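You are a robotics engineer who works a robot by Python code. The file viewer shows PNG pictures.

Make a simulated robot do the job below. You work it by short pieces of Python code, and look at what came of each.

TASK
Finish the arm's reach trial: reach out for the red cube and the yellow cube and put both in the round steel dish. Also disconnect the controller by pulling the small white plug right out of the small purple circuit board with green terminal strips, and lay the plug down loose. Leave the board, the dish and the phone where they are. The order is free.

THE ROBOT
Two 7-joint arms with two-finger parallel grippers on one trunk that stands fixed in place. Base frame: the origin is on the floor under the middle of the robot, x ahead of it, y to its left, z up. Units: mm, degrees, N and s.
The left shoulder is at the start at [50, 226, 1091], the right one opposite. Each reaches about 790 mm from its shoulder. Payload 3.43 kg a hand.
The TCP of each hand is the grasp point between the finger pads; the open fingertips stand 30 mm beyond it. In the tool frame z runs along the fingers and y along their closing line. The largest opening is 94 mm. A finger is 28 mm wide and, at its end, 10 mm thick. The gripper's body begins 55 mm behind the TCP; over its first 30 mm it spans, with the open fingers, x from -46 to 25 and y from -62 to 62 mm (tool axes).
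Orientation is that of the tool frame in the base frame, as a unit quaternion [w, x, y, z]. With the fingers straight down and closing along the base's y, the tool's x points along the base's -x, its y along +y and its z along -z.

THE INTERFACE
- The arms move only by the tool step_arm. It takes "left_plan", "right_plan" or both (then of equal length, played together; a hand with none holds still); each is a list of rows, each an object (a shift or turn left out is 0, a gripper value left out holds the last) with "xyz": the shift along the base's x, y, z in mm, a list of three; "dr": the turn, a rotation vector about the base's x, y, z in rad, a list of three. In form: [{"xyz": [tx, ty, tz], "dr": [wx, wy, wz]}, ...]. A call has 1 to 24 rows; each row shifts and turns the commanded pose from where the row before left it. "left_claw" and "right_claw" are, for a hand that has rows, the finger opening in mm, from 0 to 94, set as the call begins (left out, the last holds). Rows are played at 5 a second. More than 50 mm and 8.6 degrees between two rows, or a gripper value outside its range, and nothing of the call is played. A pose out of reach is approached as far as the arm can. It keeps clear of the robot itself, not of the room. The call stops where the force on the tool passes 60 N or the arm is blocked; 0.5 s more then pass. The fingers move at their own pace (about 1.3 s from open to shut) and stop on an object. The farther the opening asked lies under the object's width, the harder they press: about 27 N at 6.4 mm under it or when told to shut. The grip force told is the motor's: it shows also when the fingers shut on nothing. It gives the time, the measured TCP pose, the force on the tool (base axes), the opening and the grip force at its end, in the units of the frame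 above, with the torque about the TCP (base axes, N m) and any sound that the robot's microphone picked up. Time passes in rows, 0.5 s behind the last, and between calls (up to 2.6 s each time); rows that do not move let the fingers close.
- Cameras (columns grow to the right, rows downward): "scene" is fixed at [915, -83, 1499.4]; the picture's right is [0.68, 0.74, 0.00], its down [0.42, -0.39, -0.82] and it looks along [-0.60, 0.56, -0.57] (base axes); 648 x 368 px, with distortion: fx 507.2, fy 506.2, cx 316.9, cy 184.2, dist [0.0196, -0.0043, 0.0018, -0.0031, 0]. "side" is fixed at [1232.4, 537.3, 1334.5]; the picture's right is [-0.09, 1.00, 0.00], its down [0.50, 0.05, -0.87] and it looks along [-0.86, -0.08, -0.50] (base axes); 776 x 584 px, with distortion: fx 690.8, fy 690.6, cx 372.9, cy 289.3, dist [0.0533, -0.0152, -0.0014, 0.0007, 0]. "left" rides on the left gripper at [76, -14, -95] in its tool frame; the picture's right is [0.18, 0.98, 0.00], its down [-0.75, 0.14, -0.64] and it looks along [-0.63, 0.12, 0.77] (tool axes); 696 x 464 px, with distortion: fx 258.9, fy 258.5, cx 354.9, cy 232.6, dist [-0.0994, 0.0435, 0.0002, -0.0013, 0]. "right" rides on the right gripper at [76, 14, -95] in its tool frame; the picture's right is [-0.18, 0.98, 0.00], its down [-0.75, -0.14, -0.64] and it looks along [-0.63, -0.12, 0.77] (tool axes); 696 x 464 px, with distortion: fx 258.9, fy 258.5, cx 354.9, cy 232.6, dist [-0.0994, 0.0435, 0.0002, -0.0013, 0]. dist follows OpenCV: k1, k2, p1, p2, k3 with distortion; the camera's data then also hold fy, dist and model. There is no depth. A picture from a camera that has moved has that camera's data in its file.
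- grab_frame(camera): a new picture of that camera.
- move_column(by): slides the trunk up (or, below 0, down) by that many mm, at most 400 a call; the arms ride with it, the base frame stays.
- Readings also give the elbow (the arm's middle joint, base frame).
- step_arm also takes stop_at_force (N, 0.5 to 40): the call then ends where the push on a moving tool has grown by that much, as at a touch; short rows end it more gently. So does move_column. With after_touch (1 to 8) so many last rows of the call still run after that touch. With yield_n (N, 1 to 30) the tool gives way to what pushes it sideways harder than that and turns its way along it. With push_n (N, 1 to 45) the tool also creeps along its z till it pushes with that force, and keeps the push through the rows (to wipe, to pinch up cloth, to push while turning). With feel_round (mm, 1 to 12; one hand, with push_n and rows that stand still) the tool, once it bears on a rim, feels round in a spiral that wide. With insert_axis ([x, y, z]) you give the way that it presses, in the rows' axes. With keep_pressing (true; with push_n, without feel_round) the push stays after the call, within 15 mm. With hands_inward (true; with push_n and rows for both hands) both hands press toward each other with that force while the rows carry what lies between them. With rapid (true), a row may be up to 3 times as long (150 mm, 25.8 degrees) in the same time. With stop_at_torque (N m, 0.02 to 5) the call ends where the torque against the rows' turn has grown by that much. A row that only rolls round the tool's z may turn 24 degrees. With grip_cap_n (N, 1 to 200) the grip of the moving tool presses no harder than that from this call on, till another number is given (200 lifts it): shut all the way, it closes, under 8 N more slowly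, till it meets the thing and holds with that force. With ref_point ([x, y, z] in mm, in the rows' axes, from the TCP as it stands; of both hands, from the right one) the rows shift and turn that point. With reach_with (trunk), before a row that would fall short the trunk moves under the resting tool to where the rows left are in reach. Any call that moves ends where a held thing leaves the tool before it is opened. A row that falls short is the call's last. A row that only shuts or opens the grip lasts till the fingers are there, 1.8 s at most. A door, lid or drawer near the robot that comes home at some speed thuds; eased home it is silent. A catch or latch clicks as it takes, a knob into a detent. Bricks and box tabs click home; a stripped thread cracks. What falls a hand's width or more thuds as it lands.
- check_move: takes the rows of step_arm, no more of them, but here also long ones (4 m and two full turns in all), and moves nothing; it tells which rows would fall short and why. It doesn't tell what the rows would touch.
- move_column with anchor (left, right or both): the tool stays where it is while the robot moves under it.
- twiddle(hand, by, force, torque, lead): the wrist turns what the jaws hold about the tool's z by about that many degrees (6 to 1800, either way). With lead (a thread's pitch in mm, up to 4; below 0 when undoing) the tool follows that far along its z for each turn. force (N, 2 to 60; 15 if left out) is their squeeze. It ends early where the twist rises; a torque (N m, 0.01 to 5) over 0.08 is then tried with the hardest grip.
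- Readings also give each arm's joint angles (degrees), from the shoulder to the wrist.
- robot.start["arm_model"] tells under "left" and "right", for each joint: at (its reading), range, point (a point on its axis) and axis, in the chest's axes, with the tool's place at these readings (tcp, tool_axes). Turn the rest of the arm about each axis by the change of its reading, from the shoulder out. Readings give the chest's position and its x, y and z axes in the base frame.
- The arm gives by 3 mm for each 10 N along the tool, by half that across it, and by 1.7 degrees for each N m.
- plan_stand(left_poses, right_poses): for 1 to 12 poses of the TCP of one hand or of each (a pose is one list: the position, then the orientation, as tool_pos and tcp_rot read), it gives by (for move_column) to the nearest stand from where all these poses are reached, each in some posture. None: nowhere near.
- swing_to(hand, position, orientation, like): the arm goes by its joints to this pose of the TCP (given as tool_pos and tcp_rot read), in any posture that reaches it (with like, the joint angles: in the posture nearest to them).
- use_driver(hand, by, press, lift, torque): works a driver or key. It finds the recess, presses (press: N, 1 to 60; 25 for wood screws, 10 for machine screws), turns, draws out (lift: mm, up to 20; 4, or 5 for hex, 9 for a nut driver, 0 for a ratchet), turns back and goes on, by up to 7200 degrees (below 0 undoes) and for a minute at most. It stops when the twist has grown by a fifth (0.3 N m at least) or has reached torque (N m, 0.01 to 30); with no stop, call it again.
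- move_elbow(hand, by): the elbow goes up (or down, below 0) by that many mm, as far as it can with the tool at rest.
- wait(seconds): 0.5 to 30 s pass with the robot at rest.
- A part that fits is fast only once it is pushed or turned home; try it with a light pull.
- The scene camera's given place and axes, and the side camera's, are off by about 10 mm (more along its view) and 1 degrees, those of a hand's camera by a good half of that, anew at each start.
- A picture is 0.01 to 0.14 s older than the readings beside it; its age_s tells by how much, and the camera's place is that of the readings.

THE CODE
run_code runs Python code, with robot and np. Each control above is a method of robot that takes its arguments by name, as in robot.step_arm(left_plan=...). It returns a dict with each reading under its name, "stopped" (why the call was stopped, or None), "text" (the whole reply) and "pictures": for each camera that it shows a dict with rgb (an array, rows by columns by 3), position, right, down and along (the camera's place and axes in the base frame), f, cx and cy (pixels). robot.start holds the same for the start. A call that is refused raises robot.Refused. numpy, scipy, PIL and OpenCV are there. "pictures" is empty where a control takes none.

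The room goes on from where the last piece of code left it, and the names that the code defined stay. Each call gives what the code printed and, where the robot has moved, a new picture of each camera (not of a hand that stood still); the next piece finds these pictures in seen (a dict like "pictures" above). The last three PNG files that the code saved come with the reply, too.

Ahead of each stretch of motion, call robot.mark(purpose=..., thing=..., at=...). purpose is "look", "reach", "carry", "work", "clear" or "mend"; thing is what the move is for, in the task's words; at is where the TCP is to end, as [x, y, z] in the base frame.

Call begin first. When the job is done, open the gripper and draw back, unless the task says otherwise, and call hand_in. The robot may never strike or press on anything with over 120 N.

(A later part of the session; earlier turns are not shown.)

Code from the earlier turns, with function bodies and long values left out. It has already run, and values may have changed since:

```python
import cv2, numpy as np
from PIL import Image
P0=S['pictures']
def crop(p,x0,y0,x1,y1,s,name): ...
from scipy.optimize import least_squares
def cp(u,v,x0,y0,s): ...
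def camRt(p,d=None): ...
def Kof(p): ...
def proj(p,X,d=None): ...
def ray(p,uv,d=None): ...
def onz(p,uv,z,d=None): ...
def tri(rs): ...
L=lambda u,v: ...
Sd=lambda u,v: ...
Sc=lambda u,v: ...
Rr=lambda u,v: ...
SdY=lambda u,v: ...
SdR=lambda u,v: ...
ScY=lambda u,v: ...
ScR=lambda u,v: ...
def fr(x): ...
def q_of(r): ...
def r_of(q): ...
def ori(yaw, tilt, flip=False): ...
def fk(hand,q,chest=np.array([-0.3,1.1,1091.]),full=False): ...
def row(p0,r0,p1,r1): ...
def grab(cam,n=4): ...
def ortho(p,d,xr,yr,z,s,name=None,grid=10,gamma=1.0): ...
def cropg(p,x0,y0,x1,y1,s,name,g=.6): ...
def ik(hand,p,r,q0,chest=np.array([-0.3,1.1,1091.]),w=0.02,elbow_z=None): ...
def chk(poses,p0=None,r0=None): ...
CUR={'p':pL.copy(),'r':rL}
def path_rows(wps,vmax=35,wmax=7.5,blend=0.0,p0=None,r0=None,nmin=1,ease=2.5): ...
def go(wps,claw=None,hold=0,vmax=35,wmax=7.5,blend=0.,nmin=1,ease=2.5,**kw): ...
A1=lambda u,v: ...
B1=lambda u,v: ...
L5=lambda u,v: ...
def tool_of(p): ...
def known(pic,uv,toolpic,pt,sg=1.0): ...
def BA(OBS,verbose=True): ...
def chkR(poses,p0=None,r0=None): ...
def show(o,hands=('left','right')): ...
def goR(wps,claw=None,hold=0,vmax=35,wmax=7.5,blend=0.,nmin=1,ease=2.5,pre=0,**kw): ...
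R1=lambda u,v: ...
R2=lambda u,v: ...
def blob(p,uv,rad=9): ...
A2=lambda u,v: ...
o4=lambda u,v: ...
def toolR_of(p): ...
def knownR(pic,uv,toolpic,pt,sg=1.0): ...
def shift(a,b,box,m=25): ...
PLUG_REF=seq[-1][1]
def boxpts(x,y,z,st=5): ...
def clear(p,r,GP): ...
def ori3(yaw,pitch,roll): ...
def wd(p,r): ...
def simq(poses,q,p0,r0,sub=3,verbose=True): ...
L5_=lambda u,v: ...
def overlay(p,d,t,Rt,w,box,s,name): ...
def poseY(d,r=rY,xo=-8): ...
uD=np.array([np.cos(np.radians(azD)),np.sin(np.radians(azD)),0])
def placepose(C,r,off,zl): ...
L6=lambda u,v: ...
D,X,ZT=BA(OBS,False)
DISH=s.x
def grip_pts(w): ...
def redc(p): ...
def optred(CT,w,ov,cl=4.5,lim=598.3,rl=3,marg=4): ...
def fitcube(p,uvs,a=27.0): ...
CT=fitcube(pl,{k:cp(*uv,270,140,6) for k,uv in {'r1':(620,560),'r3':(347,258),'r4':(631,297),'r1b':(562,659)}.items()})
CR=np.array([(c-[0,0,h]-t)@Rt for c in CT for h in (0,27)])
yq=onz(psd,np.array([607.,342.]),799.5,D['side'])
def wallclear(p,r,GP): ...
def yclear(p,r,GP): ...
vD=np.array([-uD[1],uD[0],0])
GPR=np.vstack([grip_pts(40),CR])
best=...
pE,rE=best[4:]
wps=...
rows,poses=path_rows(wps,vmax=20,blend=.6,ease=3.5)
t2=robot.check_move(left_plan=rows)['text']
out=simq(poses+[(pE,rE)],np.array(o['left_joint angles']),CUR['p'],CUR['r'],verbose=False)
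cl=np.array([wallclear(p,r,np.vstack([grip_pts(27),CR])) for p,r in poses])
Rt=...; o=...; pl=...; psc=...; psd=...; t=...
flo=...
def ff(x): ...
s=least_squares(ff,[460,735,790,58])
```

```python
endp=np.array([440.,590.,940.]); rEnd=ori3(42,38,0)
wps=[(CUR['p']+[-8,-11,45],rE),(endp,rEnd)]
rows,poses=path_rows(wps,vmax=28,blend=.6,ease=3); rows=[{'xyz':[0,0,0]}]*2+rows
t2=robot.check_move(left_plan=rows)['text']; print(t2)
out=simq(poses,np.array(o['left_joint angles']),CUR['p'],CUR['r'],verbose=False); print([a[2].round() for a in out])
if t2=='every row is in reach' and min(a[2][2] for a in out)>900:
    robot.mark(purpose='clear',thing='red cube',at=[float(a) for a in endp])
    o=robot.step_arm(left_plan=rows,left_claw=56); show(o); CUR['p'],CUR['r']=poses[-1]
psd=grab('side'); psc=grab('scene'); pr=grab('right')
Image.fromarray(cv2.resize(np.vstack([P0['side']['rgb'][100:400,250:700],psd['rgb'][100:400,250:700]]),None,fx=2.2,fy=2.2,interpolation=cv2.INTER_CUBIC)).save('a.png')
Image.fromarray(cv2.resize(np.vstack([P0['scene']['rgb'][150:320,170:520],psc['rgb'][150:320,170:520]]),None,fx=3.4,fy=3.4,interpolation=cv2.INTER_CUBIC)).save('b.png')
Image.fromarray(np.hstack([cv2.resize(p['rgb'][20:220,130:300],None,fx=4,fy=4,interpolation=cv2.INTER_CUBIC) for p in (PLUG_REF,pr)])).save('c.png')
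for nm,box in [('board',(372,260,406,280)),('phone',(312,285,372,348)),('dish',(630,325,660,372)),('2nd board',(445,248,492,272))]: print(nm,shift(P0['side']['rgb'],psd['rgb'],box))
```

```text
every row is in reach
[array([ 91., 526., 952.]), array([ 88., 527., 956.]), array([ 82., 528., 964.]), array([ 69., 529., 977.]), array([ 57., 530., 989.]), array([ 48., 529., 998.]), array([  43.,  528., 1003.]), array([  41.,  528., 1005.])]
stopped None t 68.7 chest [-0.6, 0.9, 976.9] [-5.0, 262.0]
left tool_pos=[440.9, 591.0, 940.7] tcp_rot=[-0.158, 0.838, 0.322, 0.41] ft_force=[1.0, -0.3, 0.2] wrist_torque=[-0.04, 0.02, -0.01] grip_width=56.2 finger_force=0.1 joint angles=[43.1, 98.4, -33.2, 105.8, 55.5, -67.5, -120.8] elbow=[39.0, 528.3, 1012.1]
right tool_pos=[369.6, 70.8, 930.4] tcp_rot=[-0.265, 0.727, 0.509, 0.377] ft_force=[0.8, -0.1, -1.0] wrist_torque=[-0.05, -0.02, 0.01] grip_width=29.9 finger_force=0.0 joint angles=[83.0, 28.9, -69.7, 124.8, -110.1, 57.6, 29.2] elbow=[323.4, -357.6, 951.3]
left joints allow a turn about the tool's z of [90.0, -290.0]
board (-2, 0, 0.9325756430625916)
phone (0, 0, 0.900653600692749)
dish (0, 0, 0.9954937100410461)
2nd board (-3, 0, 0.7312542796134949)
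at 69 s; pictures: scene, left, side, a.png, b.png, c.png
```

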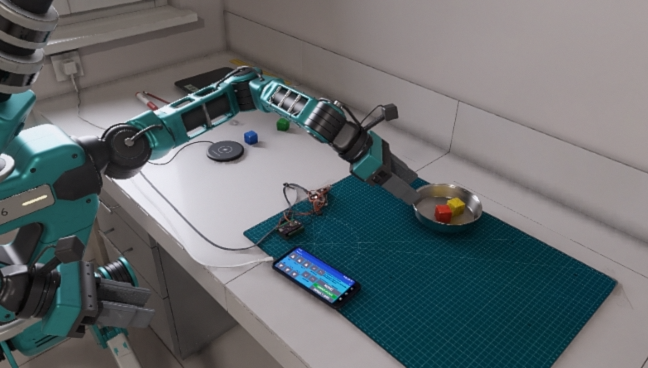

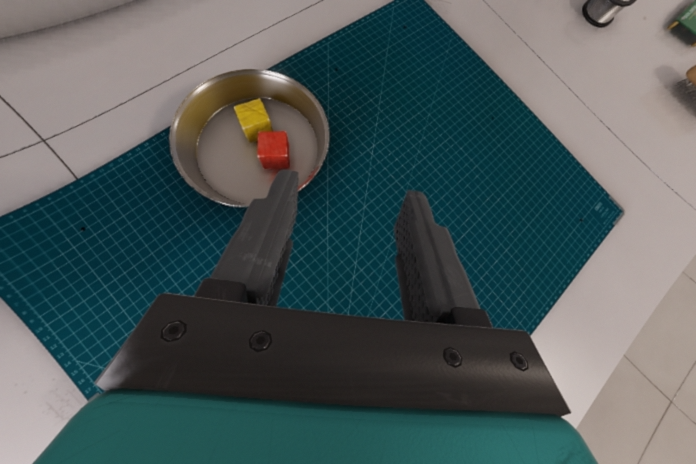

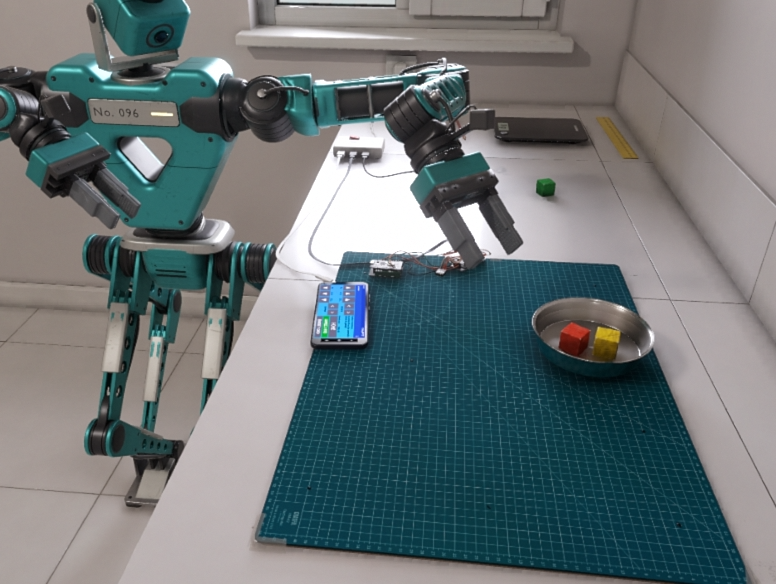

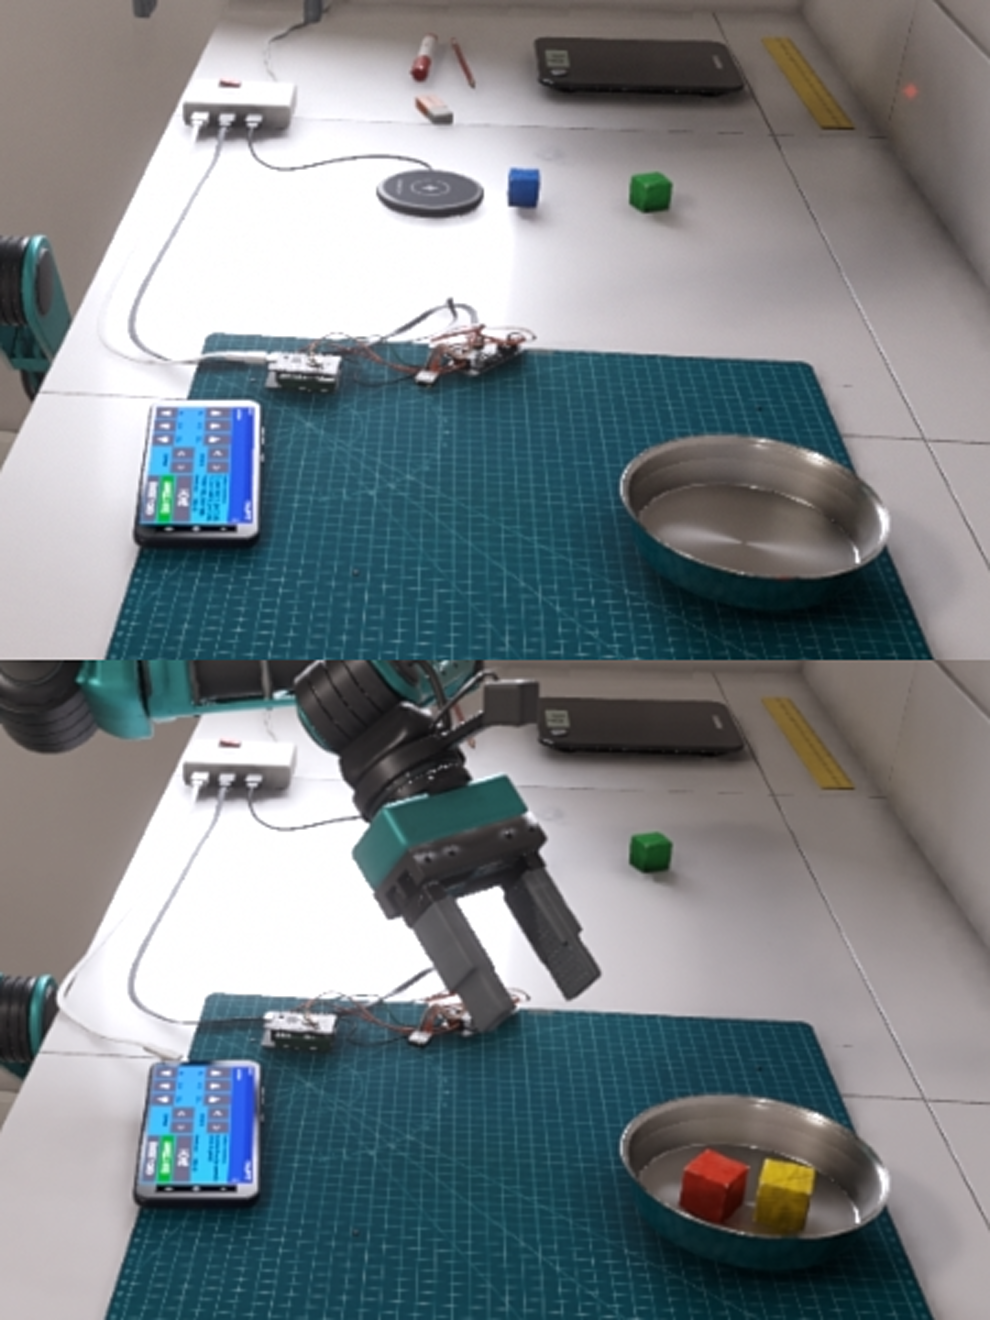

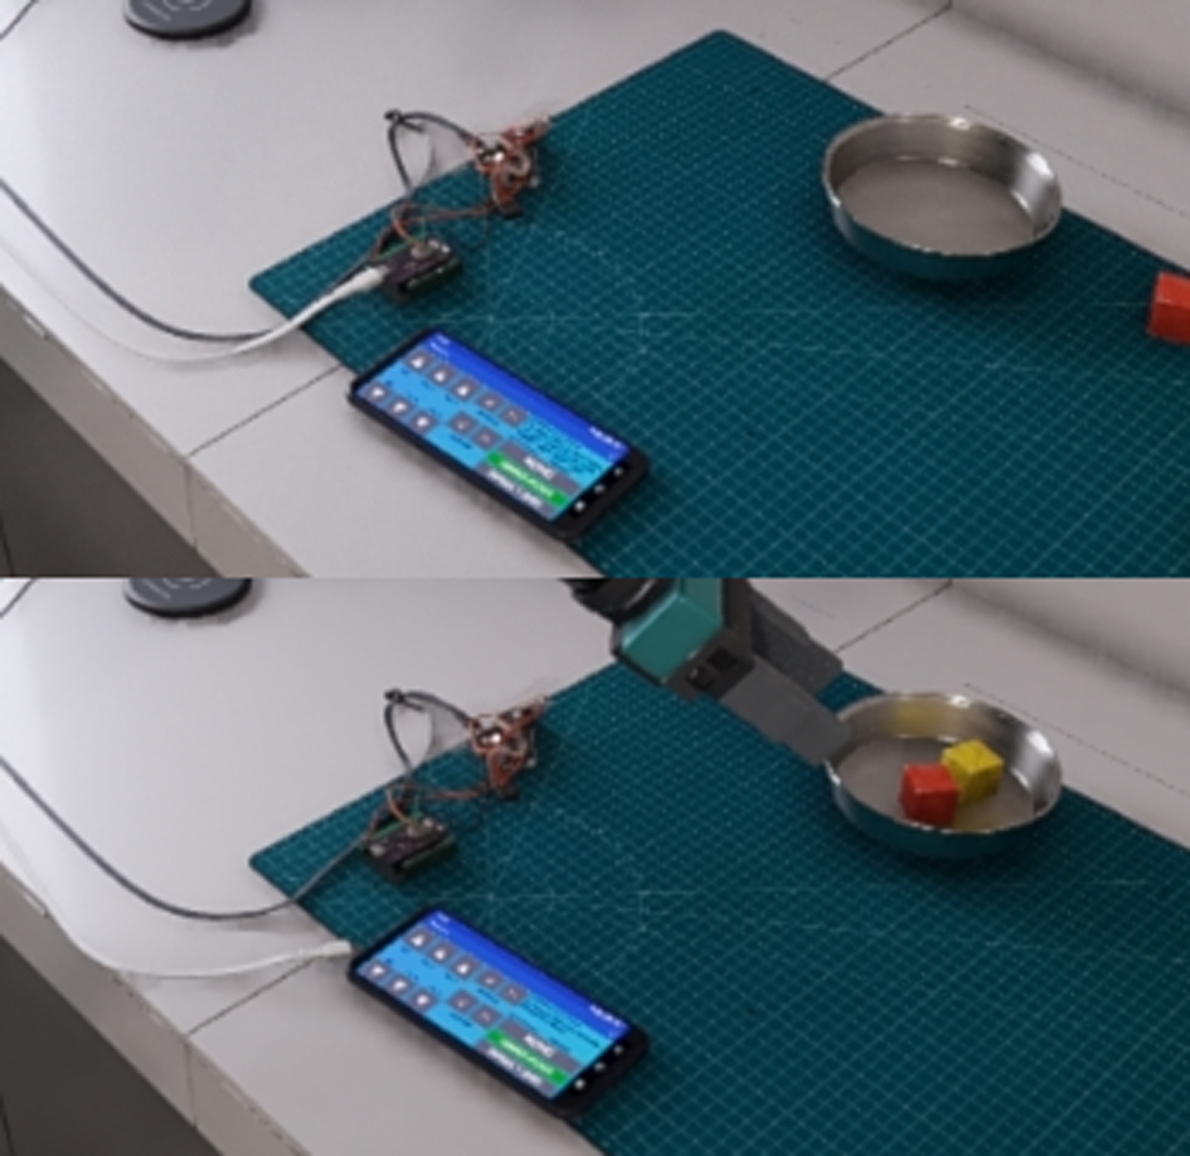

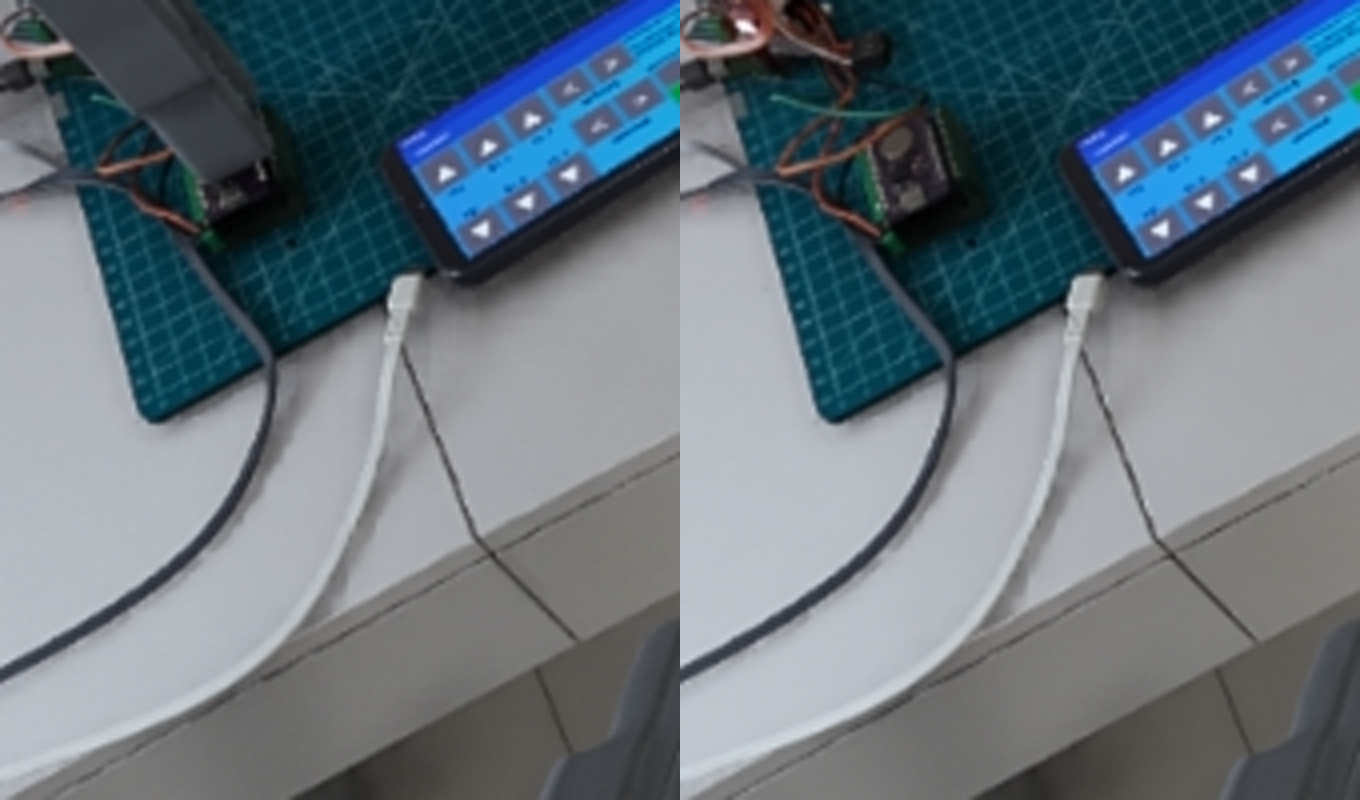

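Request:
hand_in()

```text
Handed in.
```

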